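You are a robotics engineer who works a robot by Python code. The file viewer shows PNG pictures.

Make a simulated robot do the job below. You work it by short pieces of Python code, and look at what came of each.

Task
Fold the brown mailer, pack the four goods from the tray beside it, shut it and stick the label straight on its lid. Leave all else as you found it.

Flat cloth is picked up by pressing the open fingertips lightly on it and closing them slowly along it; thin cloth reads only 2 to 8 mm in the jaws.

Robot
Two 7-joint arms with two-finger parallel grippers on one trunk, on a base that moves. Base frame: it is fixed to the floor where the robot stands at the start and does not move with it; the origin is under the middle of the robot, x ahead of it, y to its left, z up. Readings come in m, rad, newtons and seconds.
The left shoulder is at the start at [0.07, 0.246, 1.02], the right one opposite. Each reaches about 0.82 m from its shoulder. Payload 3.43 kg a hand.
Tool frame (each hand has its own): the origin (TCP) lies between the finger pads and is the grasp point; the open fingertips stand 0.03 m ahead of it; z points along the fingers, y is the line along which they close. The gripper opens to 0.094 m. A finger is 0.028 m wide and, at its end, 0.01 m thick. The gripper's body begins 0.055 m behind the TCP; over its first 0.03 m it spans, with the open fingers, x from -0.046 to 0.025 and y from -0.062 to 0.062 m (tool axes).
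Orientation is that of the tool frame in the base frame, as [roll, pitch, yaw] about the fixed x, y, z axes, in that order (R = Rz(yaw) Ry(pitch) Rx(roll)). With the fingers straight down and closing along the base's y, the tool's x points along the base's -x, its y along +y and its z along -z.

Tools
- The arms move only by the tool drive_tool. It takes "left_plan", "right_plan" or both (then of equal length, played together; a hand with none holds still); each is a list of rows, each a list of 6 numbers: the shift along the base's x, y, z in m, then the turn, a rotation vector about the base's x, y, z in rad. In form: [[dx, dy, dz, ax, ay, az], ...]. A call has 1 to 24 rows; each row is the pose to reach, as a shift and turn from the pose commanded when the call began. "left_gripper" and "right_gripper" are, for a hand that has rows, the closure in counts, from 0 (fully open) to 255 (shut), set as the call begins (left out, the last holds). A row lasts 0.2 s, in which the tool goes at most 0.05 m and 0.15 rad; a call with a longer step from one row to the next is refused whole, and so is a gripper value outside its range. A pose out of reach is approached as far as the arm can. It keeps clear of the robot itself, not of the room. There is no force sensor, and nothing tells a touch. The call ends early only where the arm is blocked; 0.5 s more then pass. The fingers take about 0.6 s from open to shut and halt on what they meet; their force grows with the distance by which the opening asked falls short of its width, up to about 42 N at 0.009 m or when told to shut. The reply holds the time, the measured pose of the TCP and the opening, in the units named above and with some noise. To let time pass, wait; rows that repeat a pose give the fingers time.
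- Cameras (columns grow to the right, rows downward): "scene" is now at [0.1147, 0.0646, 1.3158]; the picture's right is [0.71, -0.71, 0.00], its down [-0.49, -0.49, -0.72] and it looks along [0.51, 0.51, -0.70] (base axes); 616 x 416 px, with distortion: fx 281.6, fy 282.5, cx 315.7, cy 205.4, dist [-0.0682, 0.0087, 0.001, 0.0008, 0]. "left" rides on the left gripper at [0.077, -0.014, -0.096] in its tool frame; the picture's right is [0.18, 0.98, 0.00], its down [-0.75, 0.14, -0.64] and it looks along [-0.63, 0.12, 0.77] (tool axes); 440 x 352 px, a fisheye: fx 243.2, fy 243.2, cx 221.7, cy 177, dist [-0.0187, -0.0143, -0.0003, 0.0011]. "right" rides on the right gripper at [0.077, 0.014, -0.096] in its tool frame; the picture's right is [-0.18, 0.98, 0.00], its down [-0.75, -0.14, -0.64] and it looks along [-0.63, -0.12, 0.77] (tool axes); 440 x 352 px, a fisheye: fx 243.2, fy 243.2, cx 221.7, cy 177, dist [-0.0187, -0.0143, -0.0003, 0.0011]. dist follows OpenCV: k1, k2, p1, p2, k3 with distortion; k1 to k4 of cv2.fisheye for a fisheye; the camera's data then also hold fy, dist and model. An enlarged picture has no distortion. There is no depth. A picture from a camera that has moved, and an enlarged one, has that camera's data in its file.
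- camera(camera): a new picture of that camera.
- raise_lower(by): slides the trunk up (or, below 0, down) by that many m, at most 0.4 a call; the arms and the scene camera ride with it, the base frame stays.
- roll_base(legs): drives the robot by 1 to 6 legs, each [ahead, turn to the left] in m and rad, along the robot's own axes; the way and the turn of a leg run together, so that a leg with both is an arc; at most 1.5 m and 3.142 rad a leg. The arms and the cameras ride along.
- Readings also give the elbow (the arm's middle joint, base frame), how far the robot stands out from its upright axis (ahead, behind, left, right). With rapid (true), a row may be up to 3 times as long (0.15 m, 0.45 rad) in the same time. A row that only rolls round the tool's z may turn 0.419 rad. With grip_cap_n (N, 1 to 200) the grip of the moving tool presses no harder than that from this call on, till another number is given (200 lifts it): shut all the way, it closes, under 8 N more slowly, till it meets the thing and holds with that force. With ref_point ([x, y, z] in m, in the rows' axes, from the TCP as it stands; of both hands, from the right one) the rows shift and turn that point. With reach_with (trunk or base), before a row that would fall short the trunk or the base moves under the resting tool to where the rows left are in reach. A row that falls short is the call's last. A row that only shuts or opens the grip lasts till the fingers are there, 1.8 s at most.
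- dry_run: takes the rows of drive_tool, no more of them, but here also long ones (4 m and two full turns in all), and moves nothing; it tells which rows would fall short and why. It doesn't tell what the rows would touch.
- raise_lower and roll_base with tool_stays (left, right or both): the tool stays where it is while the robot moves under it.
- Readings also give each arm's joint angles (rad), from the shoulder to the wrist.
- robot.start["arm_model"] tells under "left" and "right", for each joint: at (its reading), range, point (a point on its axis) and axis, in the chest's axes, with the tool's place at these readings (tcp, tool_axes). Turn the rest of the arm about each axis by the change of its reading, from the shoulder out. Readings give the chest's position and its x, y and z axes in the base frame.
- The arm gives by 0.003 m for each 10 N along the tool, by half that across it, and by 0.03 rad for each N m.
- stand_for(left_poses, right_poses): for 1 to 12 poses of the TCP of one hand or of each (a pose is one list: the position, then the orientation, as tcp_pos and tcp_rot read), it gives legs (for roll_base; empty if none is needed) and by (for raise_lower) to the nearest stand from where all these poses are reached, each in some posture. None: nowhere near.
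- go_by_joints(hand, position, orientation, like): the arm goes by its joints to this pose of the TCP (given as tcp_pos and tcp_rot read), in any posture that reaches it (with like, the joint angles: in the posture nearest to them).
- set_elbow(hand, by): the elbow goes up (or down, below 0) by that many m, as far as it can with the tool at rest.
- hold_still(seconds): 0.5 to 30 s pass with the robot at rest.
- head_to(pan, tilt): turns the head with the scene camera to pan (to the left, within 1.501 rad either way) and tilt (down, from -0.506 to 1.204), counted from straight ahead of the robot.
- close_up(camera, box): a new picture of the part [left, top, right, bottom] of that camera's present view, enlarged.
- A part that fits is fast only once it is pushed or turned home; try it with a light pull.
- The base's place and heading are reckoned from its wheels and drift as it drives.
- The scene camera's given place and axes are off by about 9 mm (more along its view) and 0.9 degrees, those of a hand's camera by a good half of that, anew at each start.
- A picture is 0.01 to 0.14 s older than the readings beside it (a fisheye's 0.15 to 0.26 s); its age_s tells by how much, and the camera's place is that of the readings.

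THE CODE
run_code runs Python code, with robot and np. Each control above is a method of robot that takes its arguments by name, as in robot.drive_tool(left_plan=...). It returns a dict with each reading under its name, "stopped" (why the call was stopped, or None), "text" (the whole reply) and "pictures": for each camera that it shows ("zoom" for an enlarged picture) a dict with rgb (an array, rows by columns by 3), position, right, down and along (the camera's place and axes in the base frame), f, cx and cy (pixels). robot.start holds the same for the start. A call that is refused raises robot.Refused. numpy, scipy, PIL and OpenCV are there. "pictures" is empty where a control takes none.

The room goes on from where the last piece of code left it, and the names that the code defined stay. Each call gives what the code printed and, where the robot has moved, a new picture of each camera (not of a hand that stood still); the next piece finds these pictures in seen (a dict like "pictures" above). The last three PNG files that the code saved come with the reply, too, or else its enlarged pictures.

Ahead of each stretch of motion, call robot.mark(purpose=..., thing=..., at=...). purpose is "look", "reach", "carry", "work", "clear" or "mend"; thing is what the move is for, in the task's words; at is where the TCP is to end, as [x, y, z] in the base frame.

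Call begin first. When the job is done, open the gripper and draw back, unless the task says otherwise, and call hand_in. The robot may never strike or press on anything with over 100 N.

Request:
begin()

```text
The code runs in /workdir/runs/start0.
time_s: 0.0
left_tcp_pos: [0.3526, 0.4704, 1.0026]
left_tcp_rot: [-3.141, 0.0, 3.14]
left_width: 0.0941
left_joint angles: [2.96, -0.126, -0.791, 1.96, 0.623, -1.36, -0.49]
left_elbow: [0.1429, 0.2307, 1.3024]
right_tcp_pos: [0.4835, 0.0763, 0.9809]
right_tcp_rot: [3.141, 0.001, 3.14]
right_width: 0.0942
right_joint angles: [2.199, -0.023, 1.201, 1.23, 1.735, 1.782, -2.597]
right_elbow: [0.3097, -0.2133, 1.1821]
trunk travel left (down, up): [-0.6, 0.24]
robot x, y, heading: [-0.001, -0.0012, 0.002]
stands out: [0.54, 0.272, 0.532, 0.309]
chest position: [0.0008, 0.001, 1.0188]
chest axes: [[1.0, 0.0, -0.0001], [0.0, 1.0, -0.0001], [0.0001, 0.0001, 1.0]]
head pan, tilt: [0.785, 0.771]
at 0 s; pictures: scene, right, left
```

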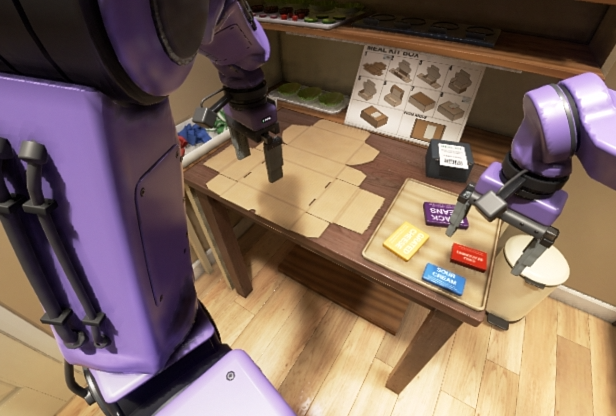

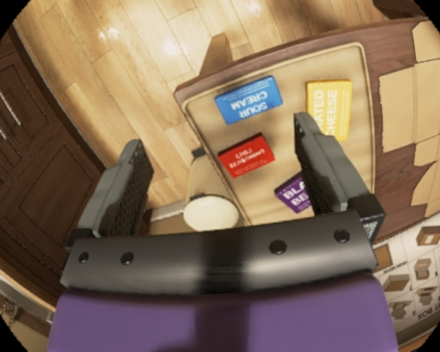

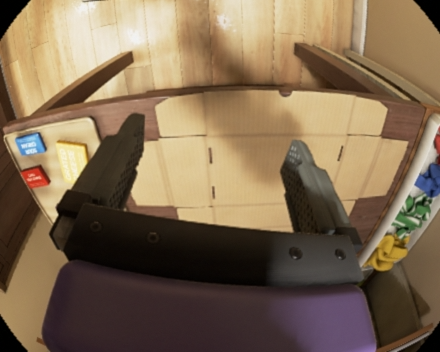

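```python
print(robot.start.keys())
print(robot.start['text'] if 'text' in robot.start else '')
print(robot.start['arm_model'])
for k,v in robot.start['pictures'].items():
    print(k,{a:b for a,b in v.items() if a!='rgb'})
r=robot.close_up(camera='scene',box=[340,35,495,150])
r=robot.close_up(camera='scene',box=[180,100,400,250])
r=robot.close_up(camera='scene',box=[350,125,520,325])
```

```text
dict_keys(['stopped', 'text', 'time_s', 'left_tcp_pos', 'left_tcp_rot', 'left_width', 'left_joint angles', 'left_elbow', 'right_tcp_pos', 'right_tcp_rot', 'right_width', 'right_joint angles', 'right_elbow', 'trunk travel left (down, up)', 'robot x, y, heading', 'stands out', 'chest position', 'chest axes', 'head pan, tilt', 'pictures', 'arm_model'])
time_s: 0.0
left_tcp_pos: [0.3526, 0.4704, 1.0026]
left_tcp_rot: [-3.141, 0.0, 3.14]
left_width: 0.0941
left_joint angles: [2.96, -0.126, -0.791, 1.96, 0.623, -1.36, -0.49]
left_elbow: [0.1429, 0.2307, 1.3024]
right_tcp_pos: [0.4835, 0.0763, 0.9809]
right_tcp_rot: [3.141, 0.001, 3.14]
right_width: 0.0942
right_joint angles: [2.199, -0.023, 1.201, 1.23, 1.735, 1.782, -2.597]
right_elbow: [0.3097, -0.2133, 1.1821]
trunk travel left (down, up): [-0.6, 0.24]
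robot x, y, heading: [-0.001, -0.0012, 0.002]
stands out: [0.54, 0.272, 0.532, 0.309]
chest position: [0.0008, 0.001, 1.0188]
chest axes: [[1.0, 0.0, -0.0001], [0.0, 1.0, -0.0001], [0.0001, 0.0001, 1.0]]
head pan, tilt: [0.785, 0.771]
{'left': {'at': [2.96008, -0.12584, -0.79116, 1.96088, 0.62238, -1.35944, -0.48974], 'range': [[-1.15192, 2.96706], [-0.40143, 2.56563], [-2.56563, 2.56563], [0.03491, 2.51327], [-2.86234, 2.86234], [-2.86234, 2.86234], [-3.00197, 3.00197]], 'point': [[0.0699, 0.1769, 0.0001], [0.0699, 0.2461, 0.0001], [0.0854, 0.2352, 0.0849], [0.1427, 0.2307, 0.2815], [0.2183, 0.3101, 0.2643], [0.3517, 0.4694, 0.1717], [0.3517, 0.4694, 0.1167]], 'axis': [[0.0, -1.0, -0.0001], [-0.9836, 0.0, 0.1804], [-0.179, 0.1256, -0.9758], [-0.6836, 0.6975, 0.2152], [-0.5865, -0.7003, 0.407], [0.407, -0.7643, 0.5003], [-0.0006, -0.0001, 1.0]], 'slides': [False, False, False, False, False, False, False], 'tcp': [0.3518, 0.4694, -0.0183], 'tool_axes': [[-1.0, 0.0002, -0.0006], [0.0002, 1.0, 0.0001], [0.0006, 0.0001, -1.0]]}, 'right': {'at': [2.19859, -0.02234, 1.20026, 1.22976, 1.73468, 1.78163, -2.59792], 'range': [[-1.15192, 2.96706], [-0.40143, 2.56563], [-2.56563, 2.56563], [0.03491, 2.51327], [-2.86234, 2.86234], [-2.86234, 2.86234], [-3.00197, 3.00197]], 'point': [[0.0699, -0.1772, 0.0001], [0.0699, -0.2464, 0.0], [0.1401, -0.2445, 0.0511], [0.3099, -0.2123, 0.1611], [0.3793, -0.1262, 0.1708], [0.4828, 0.0753, 0.15], [0.4829, 0.0754, 0.095]], 'axis': [[0.0, -1.0, -0.0001], [0.5875, 0.0001, -0.8092], [0.809, 0.0223, 0.5874], [-0.5542, 0.3619, 0.7496], [0.4552, 0.8857, -0.0911], [-0.446, 0.7425, -0.4997], [0.0016, 0.0016, -1.0]], 'slides': [False, False, False, False, False, False, False], 'tcp': [0.4831, 0.0756, -0.04], 'tool_axes': [[-1.0, 0.0015, -0.0016], [0.0015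, 1.0, 0.0016], [0.0016, 0.0016, -1.0]]}}
scene {'position': array([0.1147, 0.0646, 1.3158]), 'right': array([ 0.7067, -0.7075,  0.    ]), 'down': array([-0.4931, -0.4926, -0.7171]), 'along': array([ 0.5074,  0.5067, -0.697 ]), 'f': 281.6, 'cx': 315.7, 'cy': 205.4, 'fy': 282.5, 'dist': array([-0.0682,  0.0087,  0.001 ,  0.0008,  0.    ]), 'model': 'radial', 'age_s': 0.046}
right {'position': array([0.4059, 0.0924, 1.0754]), 'right': array([0.1874, 0.9823, 0.0018]), 'down': array([ 0.7524, -0.1447,  0.6427]), 'along': array([ 0.6315, -0.1191, -0.7662]), 'f': 243.2, 'cx': 221.7, 'cy': 177.0, 'fy': 243.2, 'dist': array([-0.0187, -0.0143, -0.0003,  0.0011]), 'model': 'fisheye', 'age_s': 0.222}
left {'position': array([0.2768, 0.4552, 1.0971]), 'right': array([-1.838e-01,  9.829e-01, -6.000e-04]), 'down': array([0.7534, 0.1413, 0.6422]), 'along': array([ 0.6314,  0.1176, -0.7665]), 'f': 243.2, 'cx': 221.7, 'cy': 177.0, 'fy': 243.2, 'dist': array([-0.0187, -0.0143, -0.0003,  0.0011]), 'model': 'fisheye', 'age_s': 0.18}
at 0 s; pictures: 002_zoom.png, 003_zoom.png, 004_zoom.png
```

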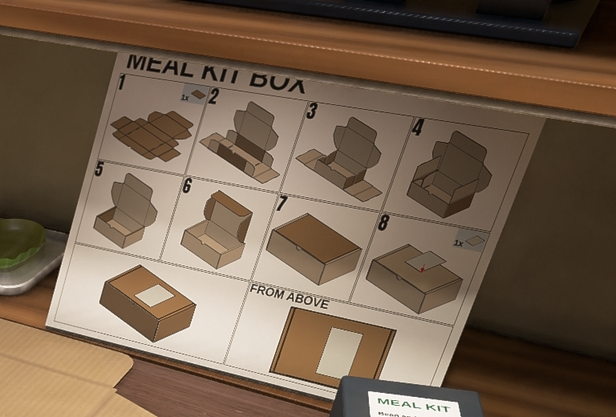

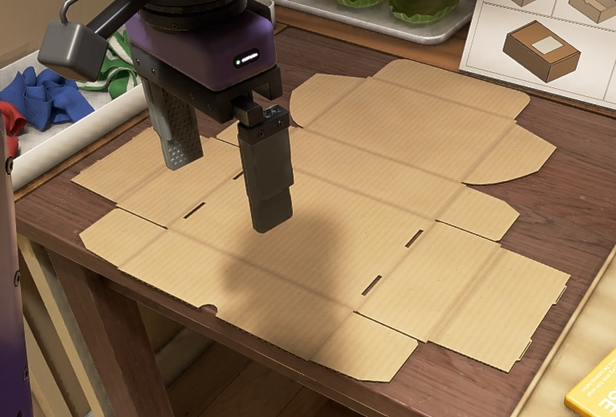

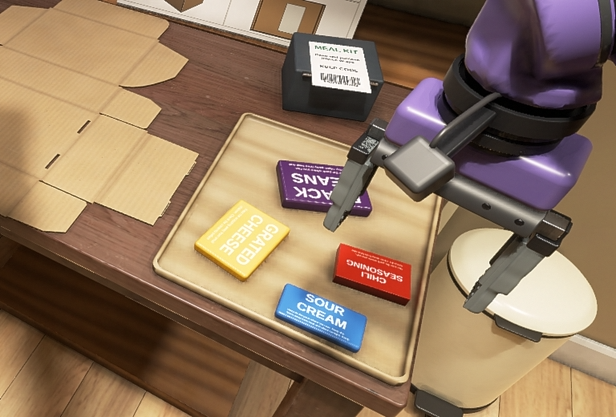

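```python
import cv2
from PIL import Image
def zoom(cam,box,name=None,s=1):
    r=robot.close_up(camera=cam,box=box)
    p=r['pictures']['zoom']
    if name:
        im=Image.fromarray(p['rgb'])
        if s!=1: im=im.resize((int(im.width*s),int(im.height*s)),Image.LANCZOS)
        im.save(name)
    return p
z1=zoom('scene',[358,48,422,92],'a.png',2)
z2=zoom('scene',[412,55,482,102],'b.png',2)
z3=zoom('scene',[350,75,420,122],'c.png',2)
print({a:b for a,b in z1.items() if a!='rgb'}, z1['rgb'].shape)
```

```text
{'position': array([0.1147, 0.0646, 1.3158]), 'right': array([ 0.7067, -0.7075,  0.    ]), 'down': array([-0.4931, -0.4926, -0.7171]), 'along': array([ 0.5074,  0.5067, -0.697 ]), 'f': 2473.9, 'cx': -361.6, 'cy': 1424.1, 'age_s': 0.046} (417, 616, 3)
at 0 s; pictures: a.png, b.png, c.png
```

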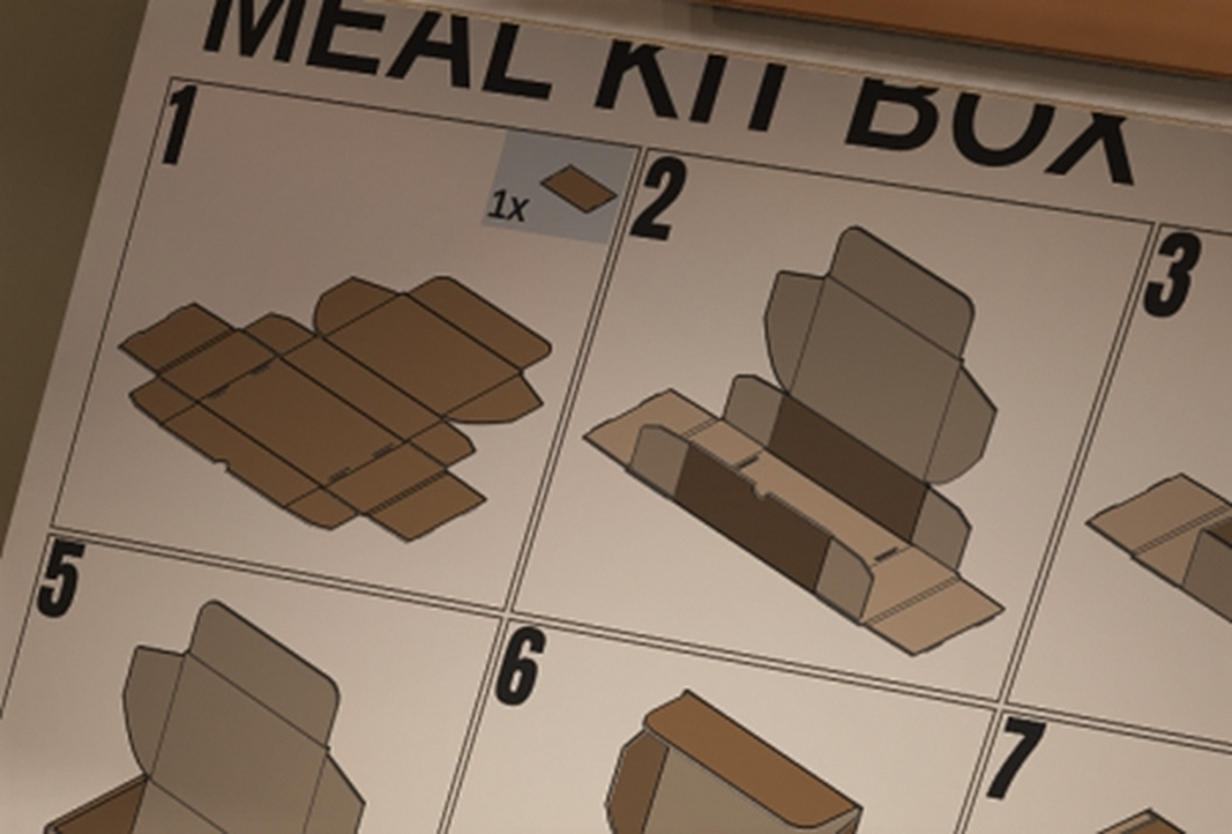

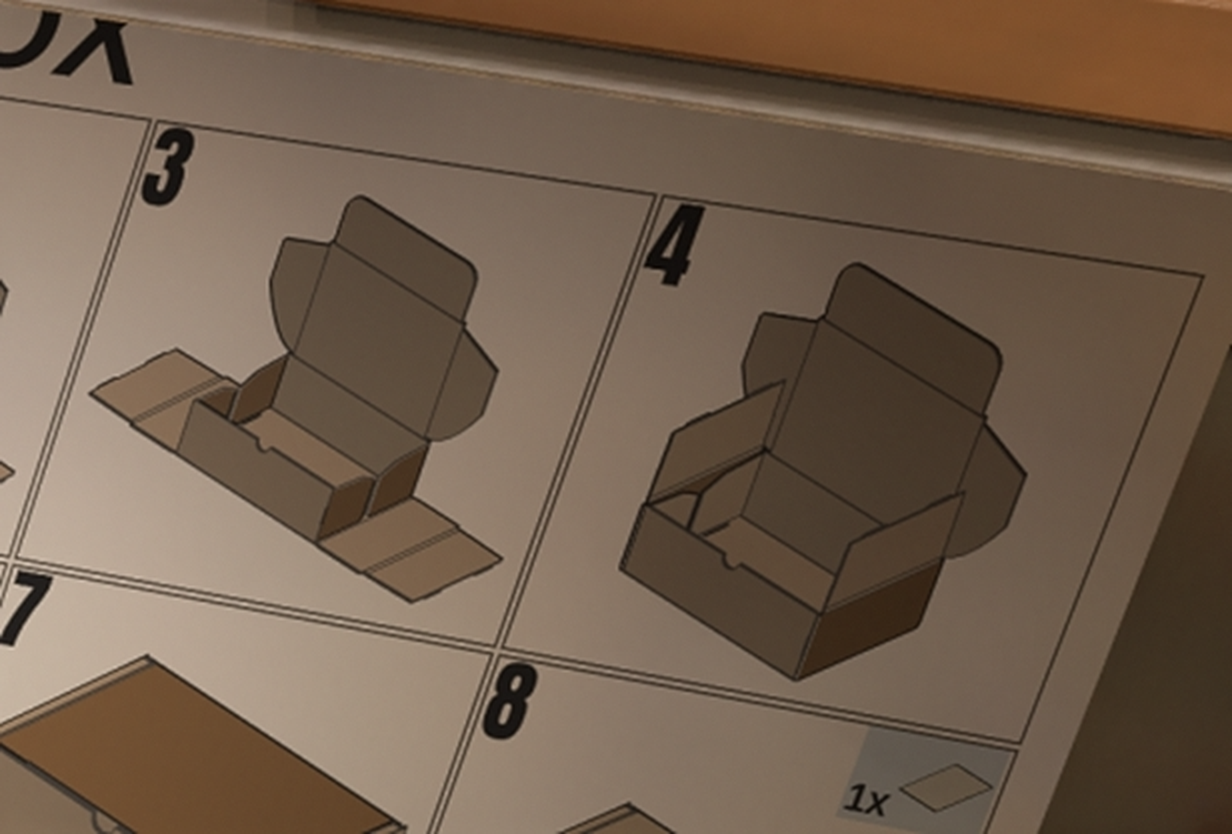

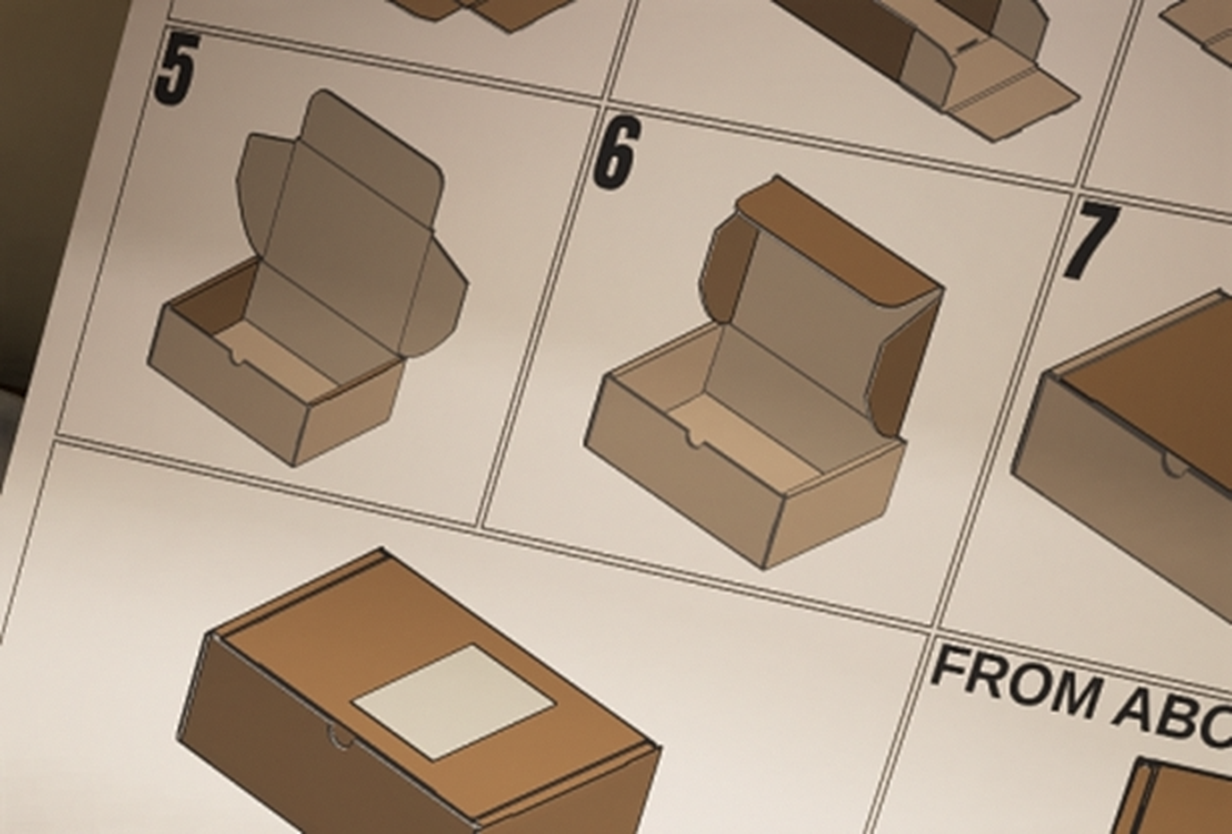

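```python
z1=zoom('scene',[400,85,475,145],'a.png',2)
z2=zoom('scene',[415,130,485,190],'b.png',2)
z3=zoom('scene',[355,170,500,315],'c.png',2)
```

```text
at 0 s; pictures: a.png, b.png, c.png
```

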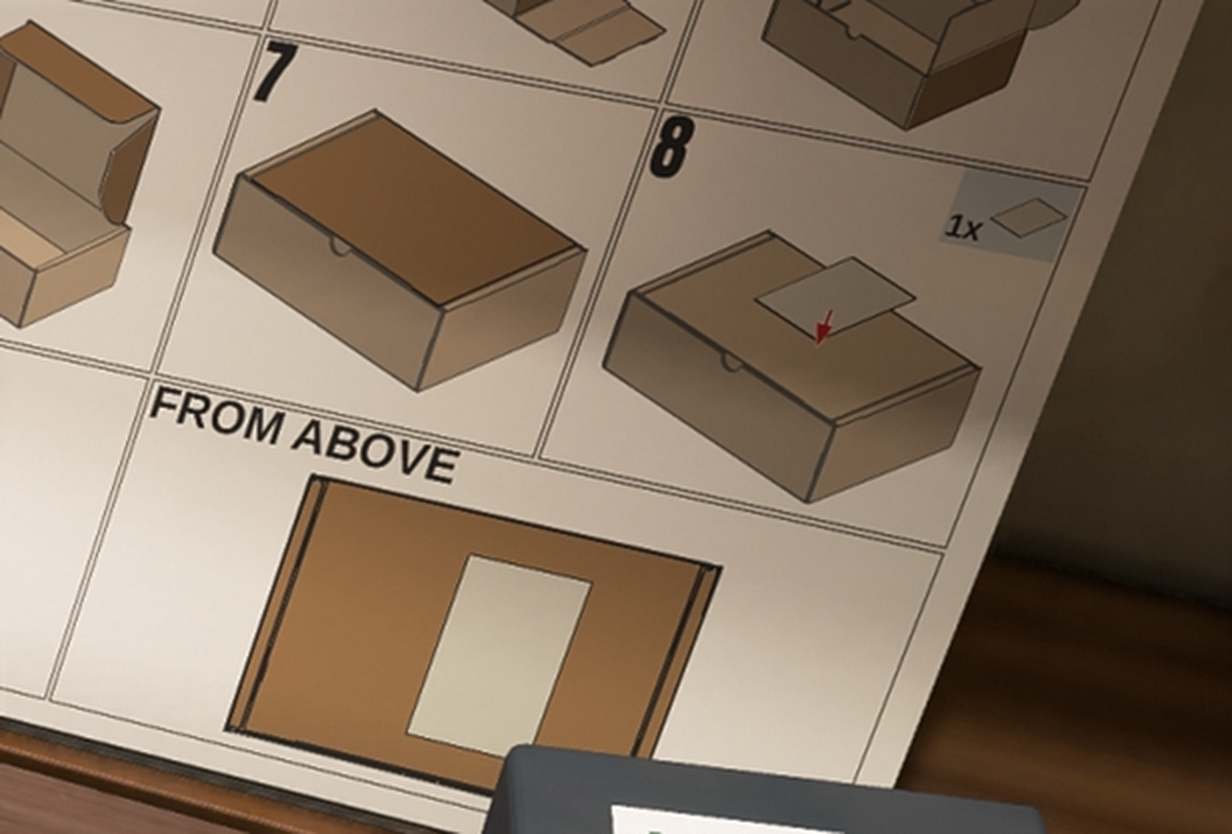

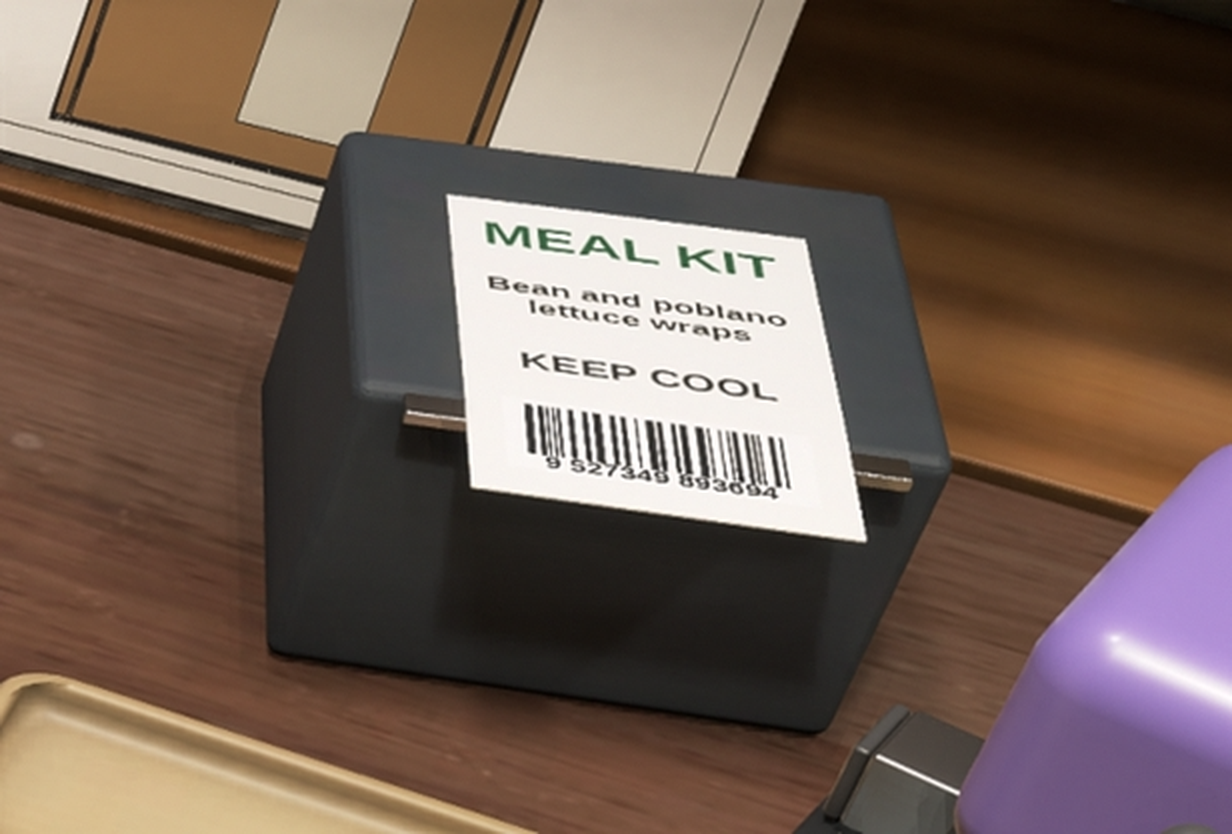

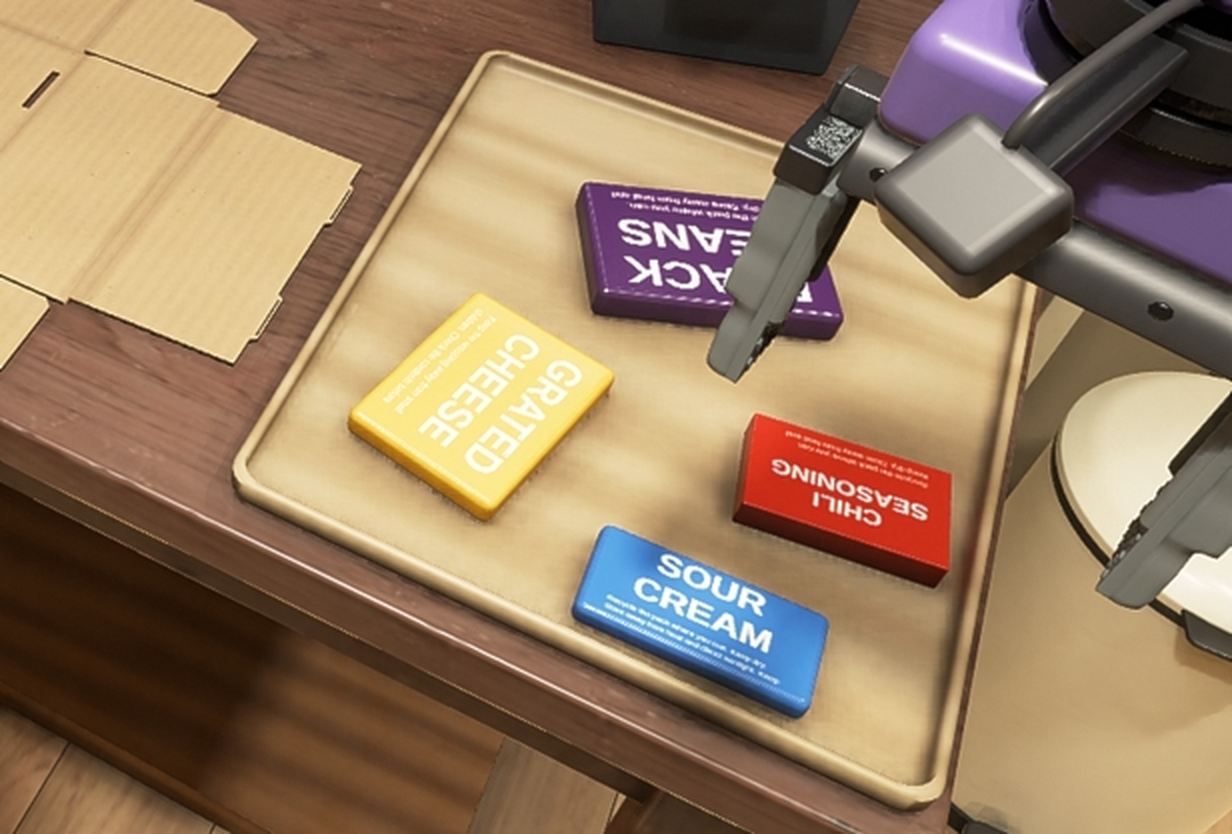

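```python
from scipy.spatial.transform import Rotation as Rot
def ray(p,u,v):
    x=(u-p['cx'])/p['f']; y=(v-p['cy'])/p.get('fy',p['f'])
    if 'model' in p and p['model']=='fisheye':
        q=cv2.fisheye.undistortPoints(np.array([[[x,y]]],float),np.eye(3),np.array(p['dist'],float))[0,0]; x,y=q
    elif 'model' in p and p['model']=='radial':
        q=cv2.undistortPoints(np.array([[[x,y]]],float),np.eye(3),np.array(p['dist'],float))[0,0]; x,y=q
    d=x*np.array(p['right'])+y*np.array(p['down'])+np.array(p['along'])
    return np.array(p['position']),d/np.linalg.norm(d)
def onz(p,u,v,z):
    o,d=ray(p,u,v); return o+d*(z-o[2])/d[2]
def proj(p,P):
    P=np.atleast_2d(P)-p['position']
    c=np.stack([P@p['right'],P@p['down'],P@p['along']],1)
    if p.get('model')=='fisheye':
        r=np.hypot(c[:,0],c[:,1]); th=np.arctan2(r,c[:,2]); k=p['dist']
        td=th*(1+k[0]*th**2+k[1]*th**4+k[2]*th**6+k[3]*th**8)
        x=c[:,0]/np.maximum(r,1e-9)*td; y=c[:,1]/np.maximum(r,1e-9)*td
    else:
        x=c[:,0]/c[:,2]; y=c[:,1]/c[:,2]
        if p.get('model')=='radial':
            k1,k2,p1,p2,k3=p['dist']; r2=x*x+y*y; s=1+k1*r2+k2*r2**2+k3*r2**3
            x,y=x*s+2*p1*x*y+p2*(r2+2*x*x), y*s+p1*(r2+2*y*y)+2*p2*x*y
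    return np.stack([x*p['f']+p['cx'],y*p.get('fy',p['f'])+p['cy']],1)
def tri(*obs):
    A=np.zeros((3,3));b=np.zeros(3);rs=[]
    for p,u,v in obs:
        o,d=ray(p,u,v);M=np.eye(3)-np.outer(d,d);A+=M;b+=M@o;rs.append((o,M))
    X=np.linalg.solve(A,b)
    return X,[round(float(np.linalg.norm(M@(X-o))),4) for o,M in rs]
np.set_printoptions(precision=4,suppress=True,linewidth=150)
zs=zoom('scene',[180,100,400,250],'a.png',2)
zl=zoom('left',[120,60,420,260],'b.png',2)
zr=zoom('right',[170,10,440,230],'c.png',2)
for z in (zs,zl,zr): print({a:b for a,b in z.items() if a!='rgb'}, z['rgb'].shape)
```

```text
{'position': array([0.1147, 0.0646, 1.3158]), 'right': array([ 0.7067, -0.7075,  0.    ]), 'down': array([-0.4931, -0.4926, -0.7171]), 'along': array([ 0.5074,  0.5067, -0.697 ]), 'f': 765.9, 'cx': 381.2, 'cy': 293.9, 'age_s': 0.046} (417, 616, 3)
{'position': array([0.2768, 0.4552, 1.0971]), 'right': array([-0.1838,  0.9829, -0.0006]), 'down': array([0.7534, 0.1413, 0.6422]), 'along': array([ 0.6314,  0.1176, -0.7665]), 'f': 249.2, 'cx': 122.5, 'cy': 252.0, 'age_s': 0.18} (440, 440, 3)
{'position': array([0.4059, 0.0924, 1.0754]), 'right': array([0.1874, 0.9823, 0.0018]), 'down': array([ 0.7524, -0.1447,  0.6427]), 'along': array([ 0.6315, -0.1191, -0.7662]), 'f': 177.8, 'cx': 58.5, 'cy': 381.0, 'age_s': 0.222} (440, 440, 3)
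at 0 s; pictures: a.png, b.png, c.png
```

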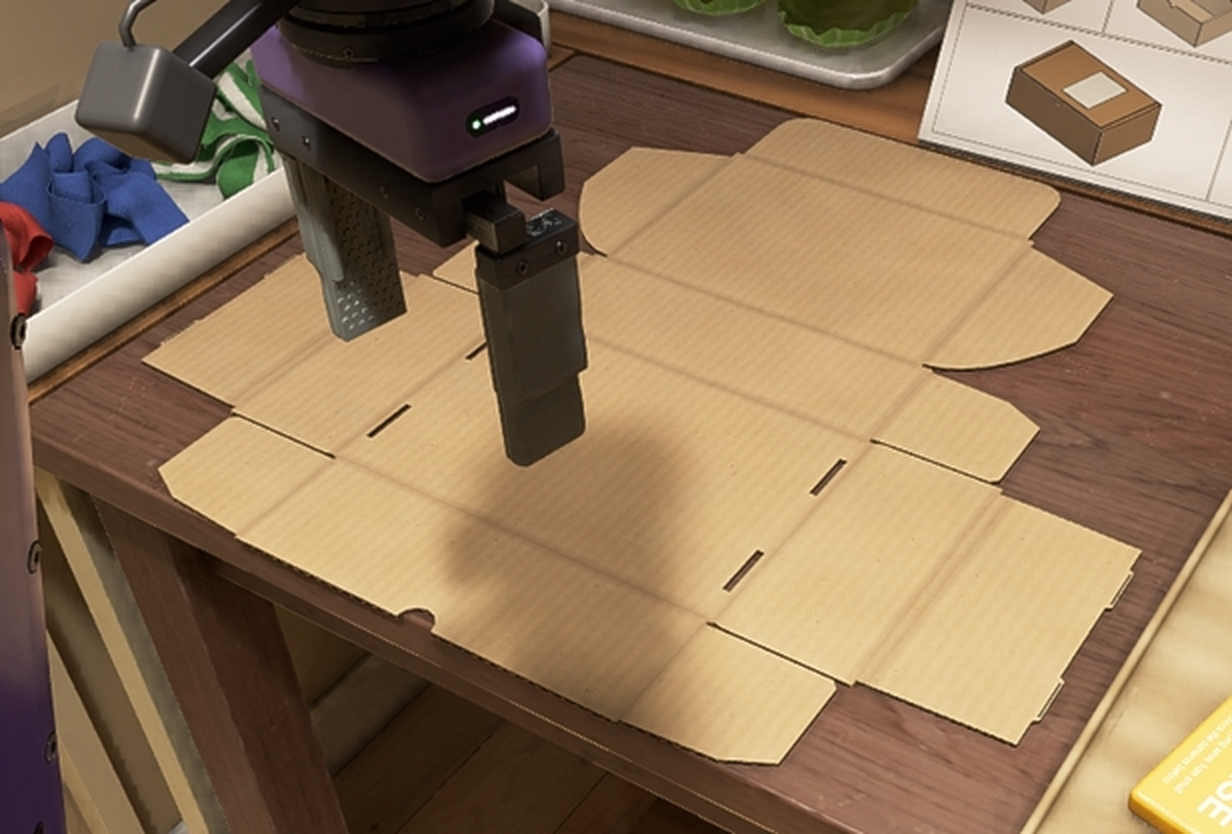

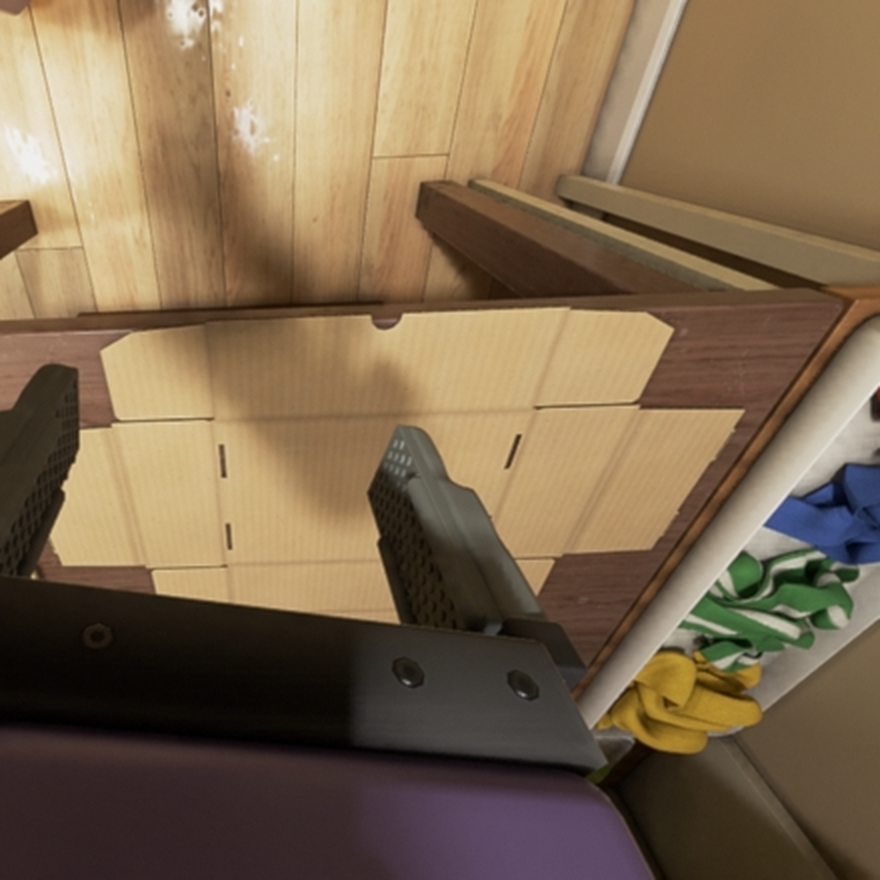

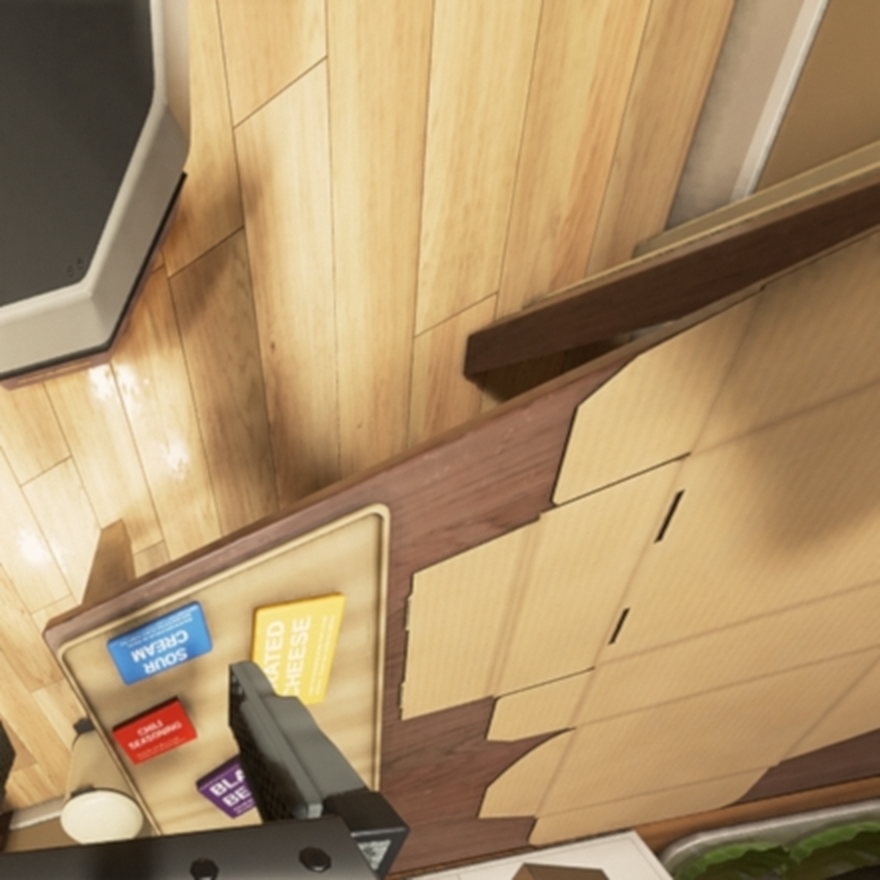

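```python
def h(p,u,v,s=2): return (p,(u+0.5)/s-0.5,(v+0.5)/s-0.5)
pts={'A':[h(zs,709,623),h(zl,213,419),h(zr,689,454)],
'B':[h(zs,334,456),h(zl,536,407)],
'C':[h(zs,872,440),h(zl,226,566),h(zr,594,668)],
'D':[h(zs,726,587),h(zl,222,445),h(zr,682,491)],
'E':[h(zs,1016,744),h(zr,413,574)],
'F':[h(zs,1141,551),h(zr,404,718)],
'G':[h(zs,143,360),h(zl,745,409)],
'H':[h(zs,159,468),h(zl,674,328)],
'I':[h(zs,780,763),h(zl,101,350),h(zr,578,404)],
'J':[h(zs,1112,296),h(zr,480,816)],
}
for k,o in pts.items(): print(k,*tri(*o))
for k in 'ACDI': print(k,*tri(*pts[k][1:]))
```

```text
A [0.4734 0.4652 0.7659] [0.004, 0.0023, 0.002]
B [0.4063 0.6832 0.7901] [0.0001, 0.0001]
C [0.6342 0.5017 0.7674] [0.007, 0.0044, 0.0026]
D [0.4952 0.4757 0.7672] [0.005, 0.0028, 0.0023]
E [0.5089 0.2972 0.7853] [0.0016, 0.0016]
F [0.6366 0.323  0.7987] [0.0046, 0.0046]
G [0.3749 0.8173 0.8005] [0.0041, 0.0041]
H [0.3386 0.7434 0.7859] [0.0036, 0.0036]
I [0.4347 0.3797 0.7635] [0.0053, 0.0029, 0.0032]
J [0.8346 0.4823 0.7782] [0.0071, 0.0071]
A [0.472  0.4663 0.7639] [0.0001, 0.0001]
C [0.6318 0.5022 0.7647] [0.0008, 0.0008]
D [0.4937 0.4766 0.7647] [0.0, 0.0]
I [0.4325 0.3816 0.7617] [0.001, 0.001]
at 0 s; pictures: none, as the robot has not moved
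```

```python
from scipy.optimize import least_squares
def adj(p,x):
    q=dict(p); R=Rot.from_rotvec(x[3:6]).as_matrix()
    q['position']=np.array(p['position'])+x[:3]
    for k in('right','down','along'): q[k]=R@np.array(p[k])
    return q
keys=list(pts)
cams=[zs,zl,zr]
def res(x):
    cs={id(c):adj(c,x[6*i:6*i+6]) for i,c in enumerate(cams)}
    r=[]
    for i,s in enumerate([(0.006,0.009),(0.003,0.005),(0.003,0.005)]):
        r+=list(x[6*i:6*i+3]/s[0])+list(x[6*i+3:6*i+6]/s[1])
    for j,k in enumerate(keys):
        P=np.array([x[19+2*j],x[20+2*j],x[18]])
        for p,u,v in pts[k]:
            r+=list((proj(cs[id(p)],P)[0]-[u,v])/0.7)
    return np.array(r)
x0=np.r_[np.zeros(18),0.765,np.concatenate([tri(*pts[k])[0][:2] for k in keys])]
s=least_squares(res,x0); x=s.x
print(x[:18].reshape(3,6),x[18],np.abs(s.fun[18:]).max())
print(np.sqrt(np.linalg.inv(s.jac.T@s.jac)[18,18]))
for j,k in enumerate(keys): print(k,x[19+2*j:21+2*j])
xs0=x[:6].copy(); xl0=x[6:12].copy(); xr0=x[12:18].copy()
def ortho(p,z,c,ang,ext,res=0.001,name=None,grid=0.05):
    # image up = local +x (ahead), image right = local -y
    ex=np.array([np.cos(ang),np.sin(ang),0]);ey=np.array([-np.sin(ang),np.cos(ang),0])
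    x0,x1,y0,y1=ext
    xs=np.arange(x1,x0,-res); ys=np.arange(y1,y0,-res)
    X,Y=np.meshgrid(xs,ys,indexing='ij')
    P=np.array([c[0],c[1],z])+X.reshape(-1,1)*ex+Y.reshape(-1,1)*ey
    uv=proj(p,P).astype(np.float32).reshape(X.shape+(2,))
    im=cv2.remap(np.ascontiguousarray(p['rgb']),uv[...,0],uv[...,1],cv2.INTER_CUBIC)
    if grid:
        for g in np.arange(np.ceil(x0/grid)*grid,x1,grid):
            r=int(round((x1-g)/res)); cv2.line(im,(0,r),(12,r),(0,255,255),1); cv2.putText(im,'%.2f'%g,(14,r+4),0,0.4,(0,255,255),1)
            for g2 in np.arange(np.ceil(y0/grid)*grid,y1,grid):
                cc=int(round((y1-g2)/res)); cv2.drawMarker(im,(cc,r),(0,255,255),cv2.MARKER_CROSS,5,1)
        for g in np.arange(np.ceil(y0/grid)*grid,y1,grid):
            r=int(round((y1-g)/res)); cv2.putText(im,'%.2f'%g,(r-16,12),0,0.4,(0,255,255),1)
    if name: Image.fromarray(im).save(name)
    return im
A=x[19:21];B=x[21:23];C=x[23:25]
ang=np.arctan2(*(B-A)[::-1])-np.pi/2; print(np.degrees(ang),np.degrees(np.arctan2(*(C-A)[::-1])),np.linalg.norm(B-A),np.linalg.norm(C-A))
c0=(B+C)/2; print(c0)
ortho(adj(zs,xs0),x[18],c0,ang,(-0.22,0.45,-0.36,0.36),0.0006,'a.png');
ortho(adj(robot.start['pictures']['scene'],xs0),x[18],c0,ang,(-0.5,0.7,-0.9,0.7),0.0015,'b.png',0.1);
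```

```text
[[ 0.0019  0.0073 -0.0126  0.0009  0.0066 -0.0043]
 [-0.0025  0.0013  0.0034  0.0011  0.001   0.0041]
 [ 0.002  -0.0031 -0.0003 -0.0036  0.0006 -0.0033]] 0.7558260753384889 1.2345731697906461
0.004355407820782341
A [0.4758 0.4691]
B [0.4185 0.7136]
C [0.6404 0.5071]
D [0.4988 0.4808]
E [0.5204 0.3111]
F [0.6691 0.3459]
G [0.3895 0.8739]
H [0.3442 0.7742]
I [0.4354 0.3814]
J [0.8539 0.4954]
13.194769516379562 13.032462695730977 0.2512233073718561 0.16890533095473761
[0.5294 0.6104]
at 0 s; pictures: a.png, b.png
```

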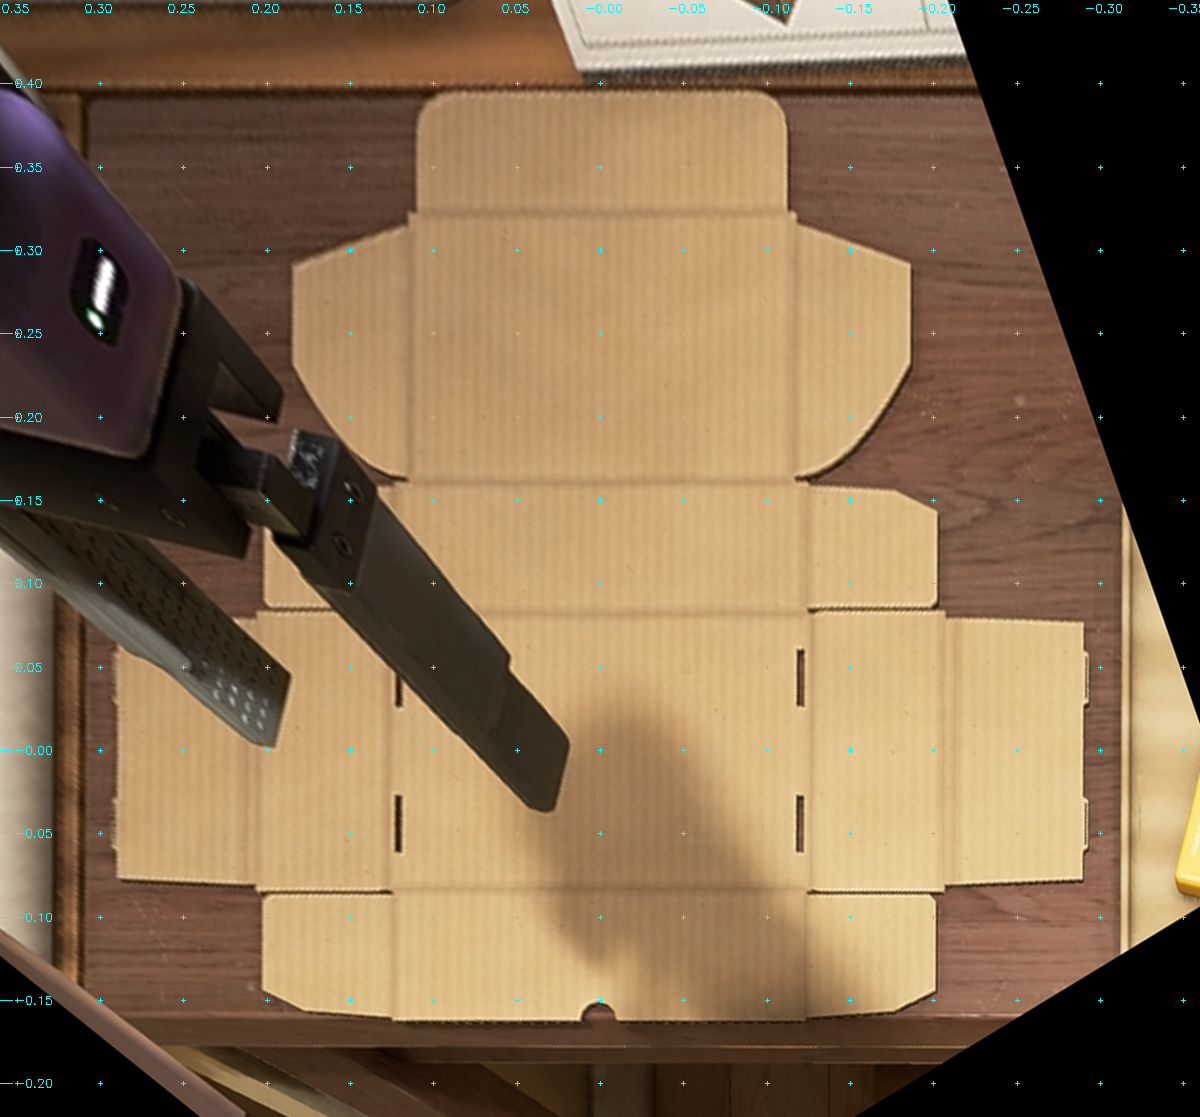

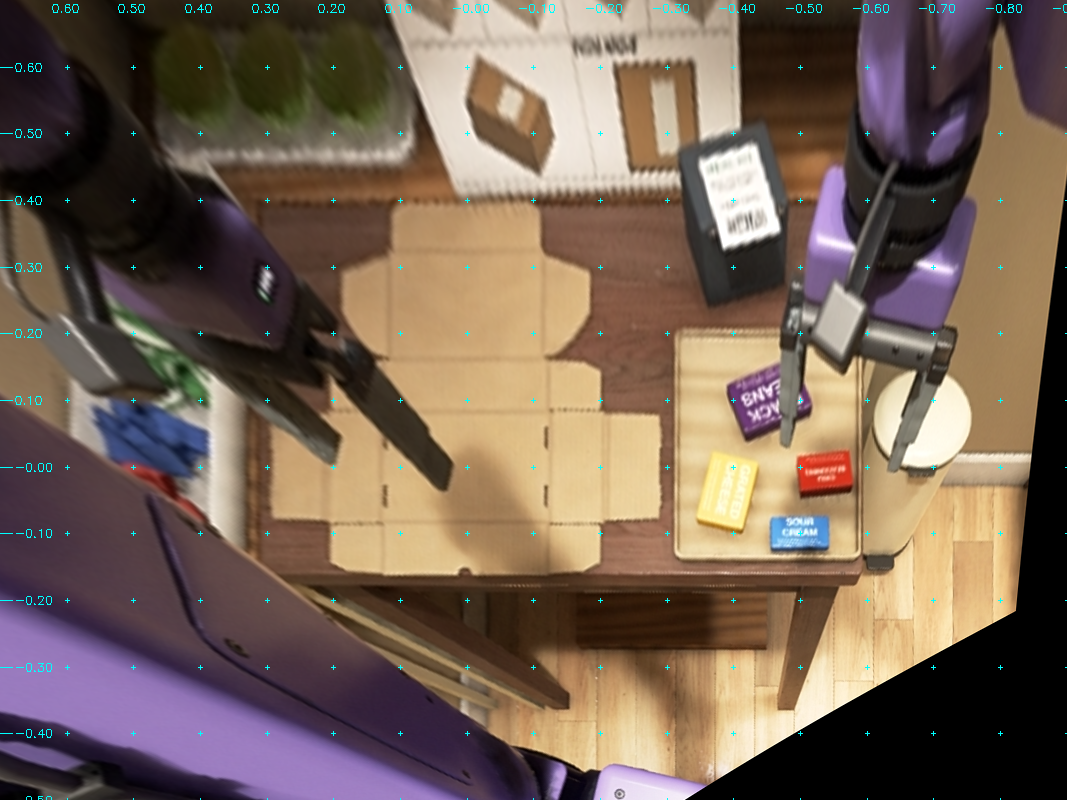

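```python
S=robot.start['pictures']
a=ortho(adj(S['left'],xl0),0,c0,ang,(-1.4,0.5,-1.2,1.0),0.004,None,0.2)
b=ortho(adj(S['right'],xr0),0,c0,ang,(-1.4,0.5,-1.2,1.0),0.004,None,0.2)
c=ortho(adj(S['scene'],xs0),0,c0,ang,(-1.4,0.5,-1.2,1.0),0.004,None,0.2)
Image.fromarray(np.hstack([a,b,c])).save('a.png')
z=zoom('scene',[320,175,395,240],'b.png',2)
z=zoom('scene',[225,185,330,245],'c.png',2)
```

```text
at 0 s; pictures: a.png, b.png, c.png
```

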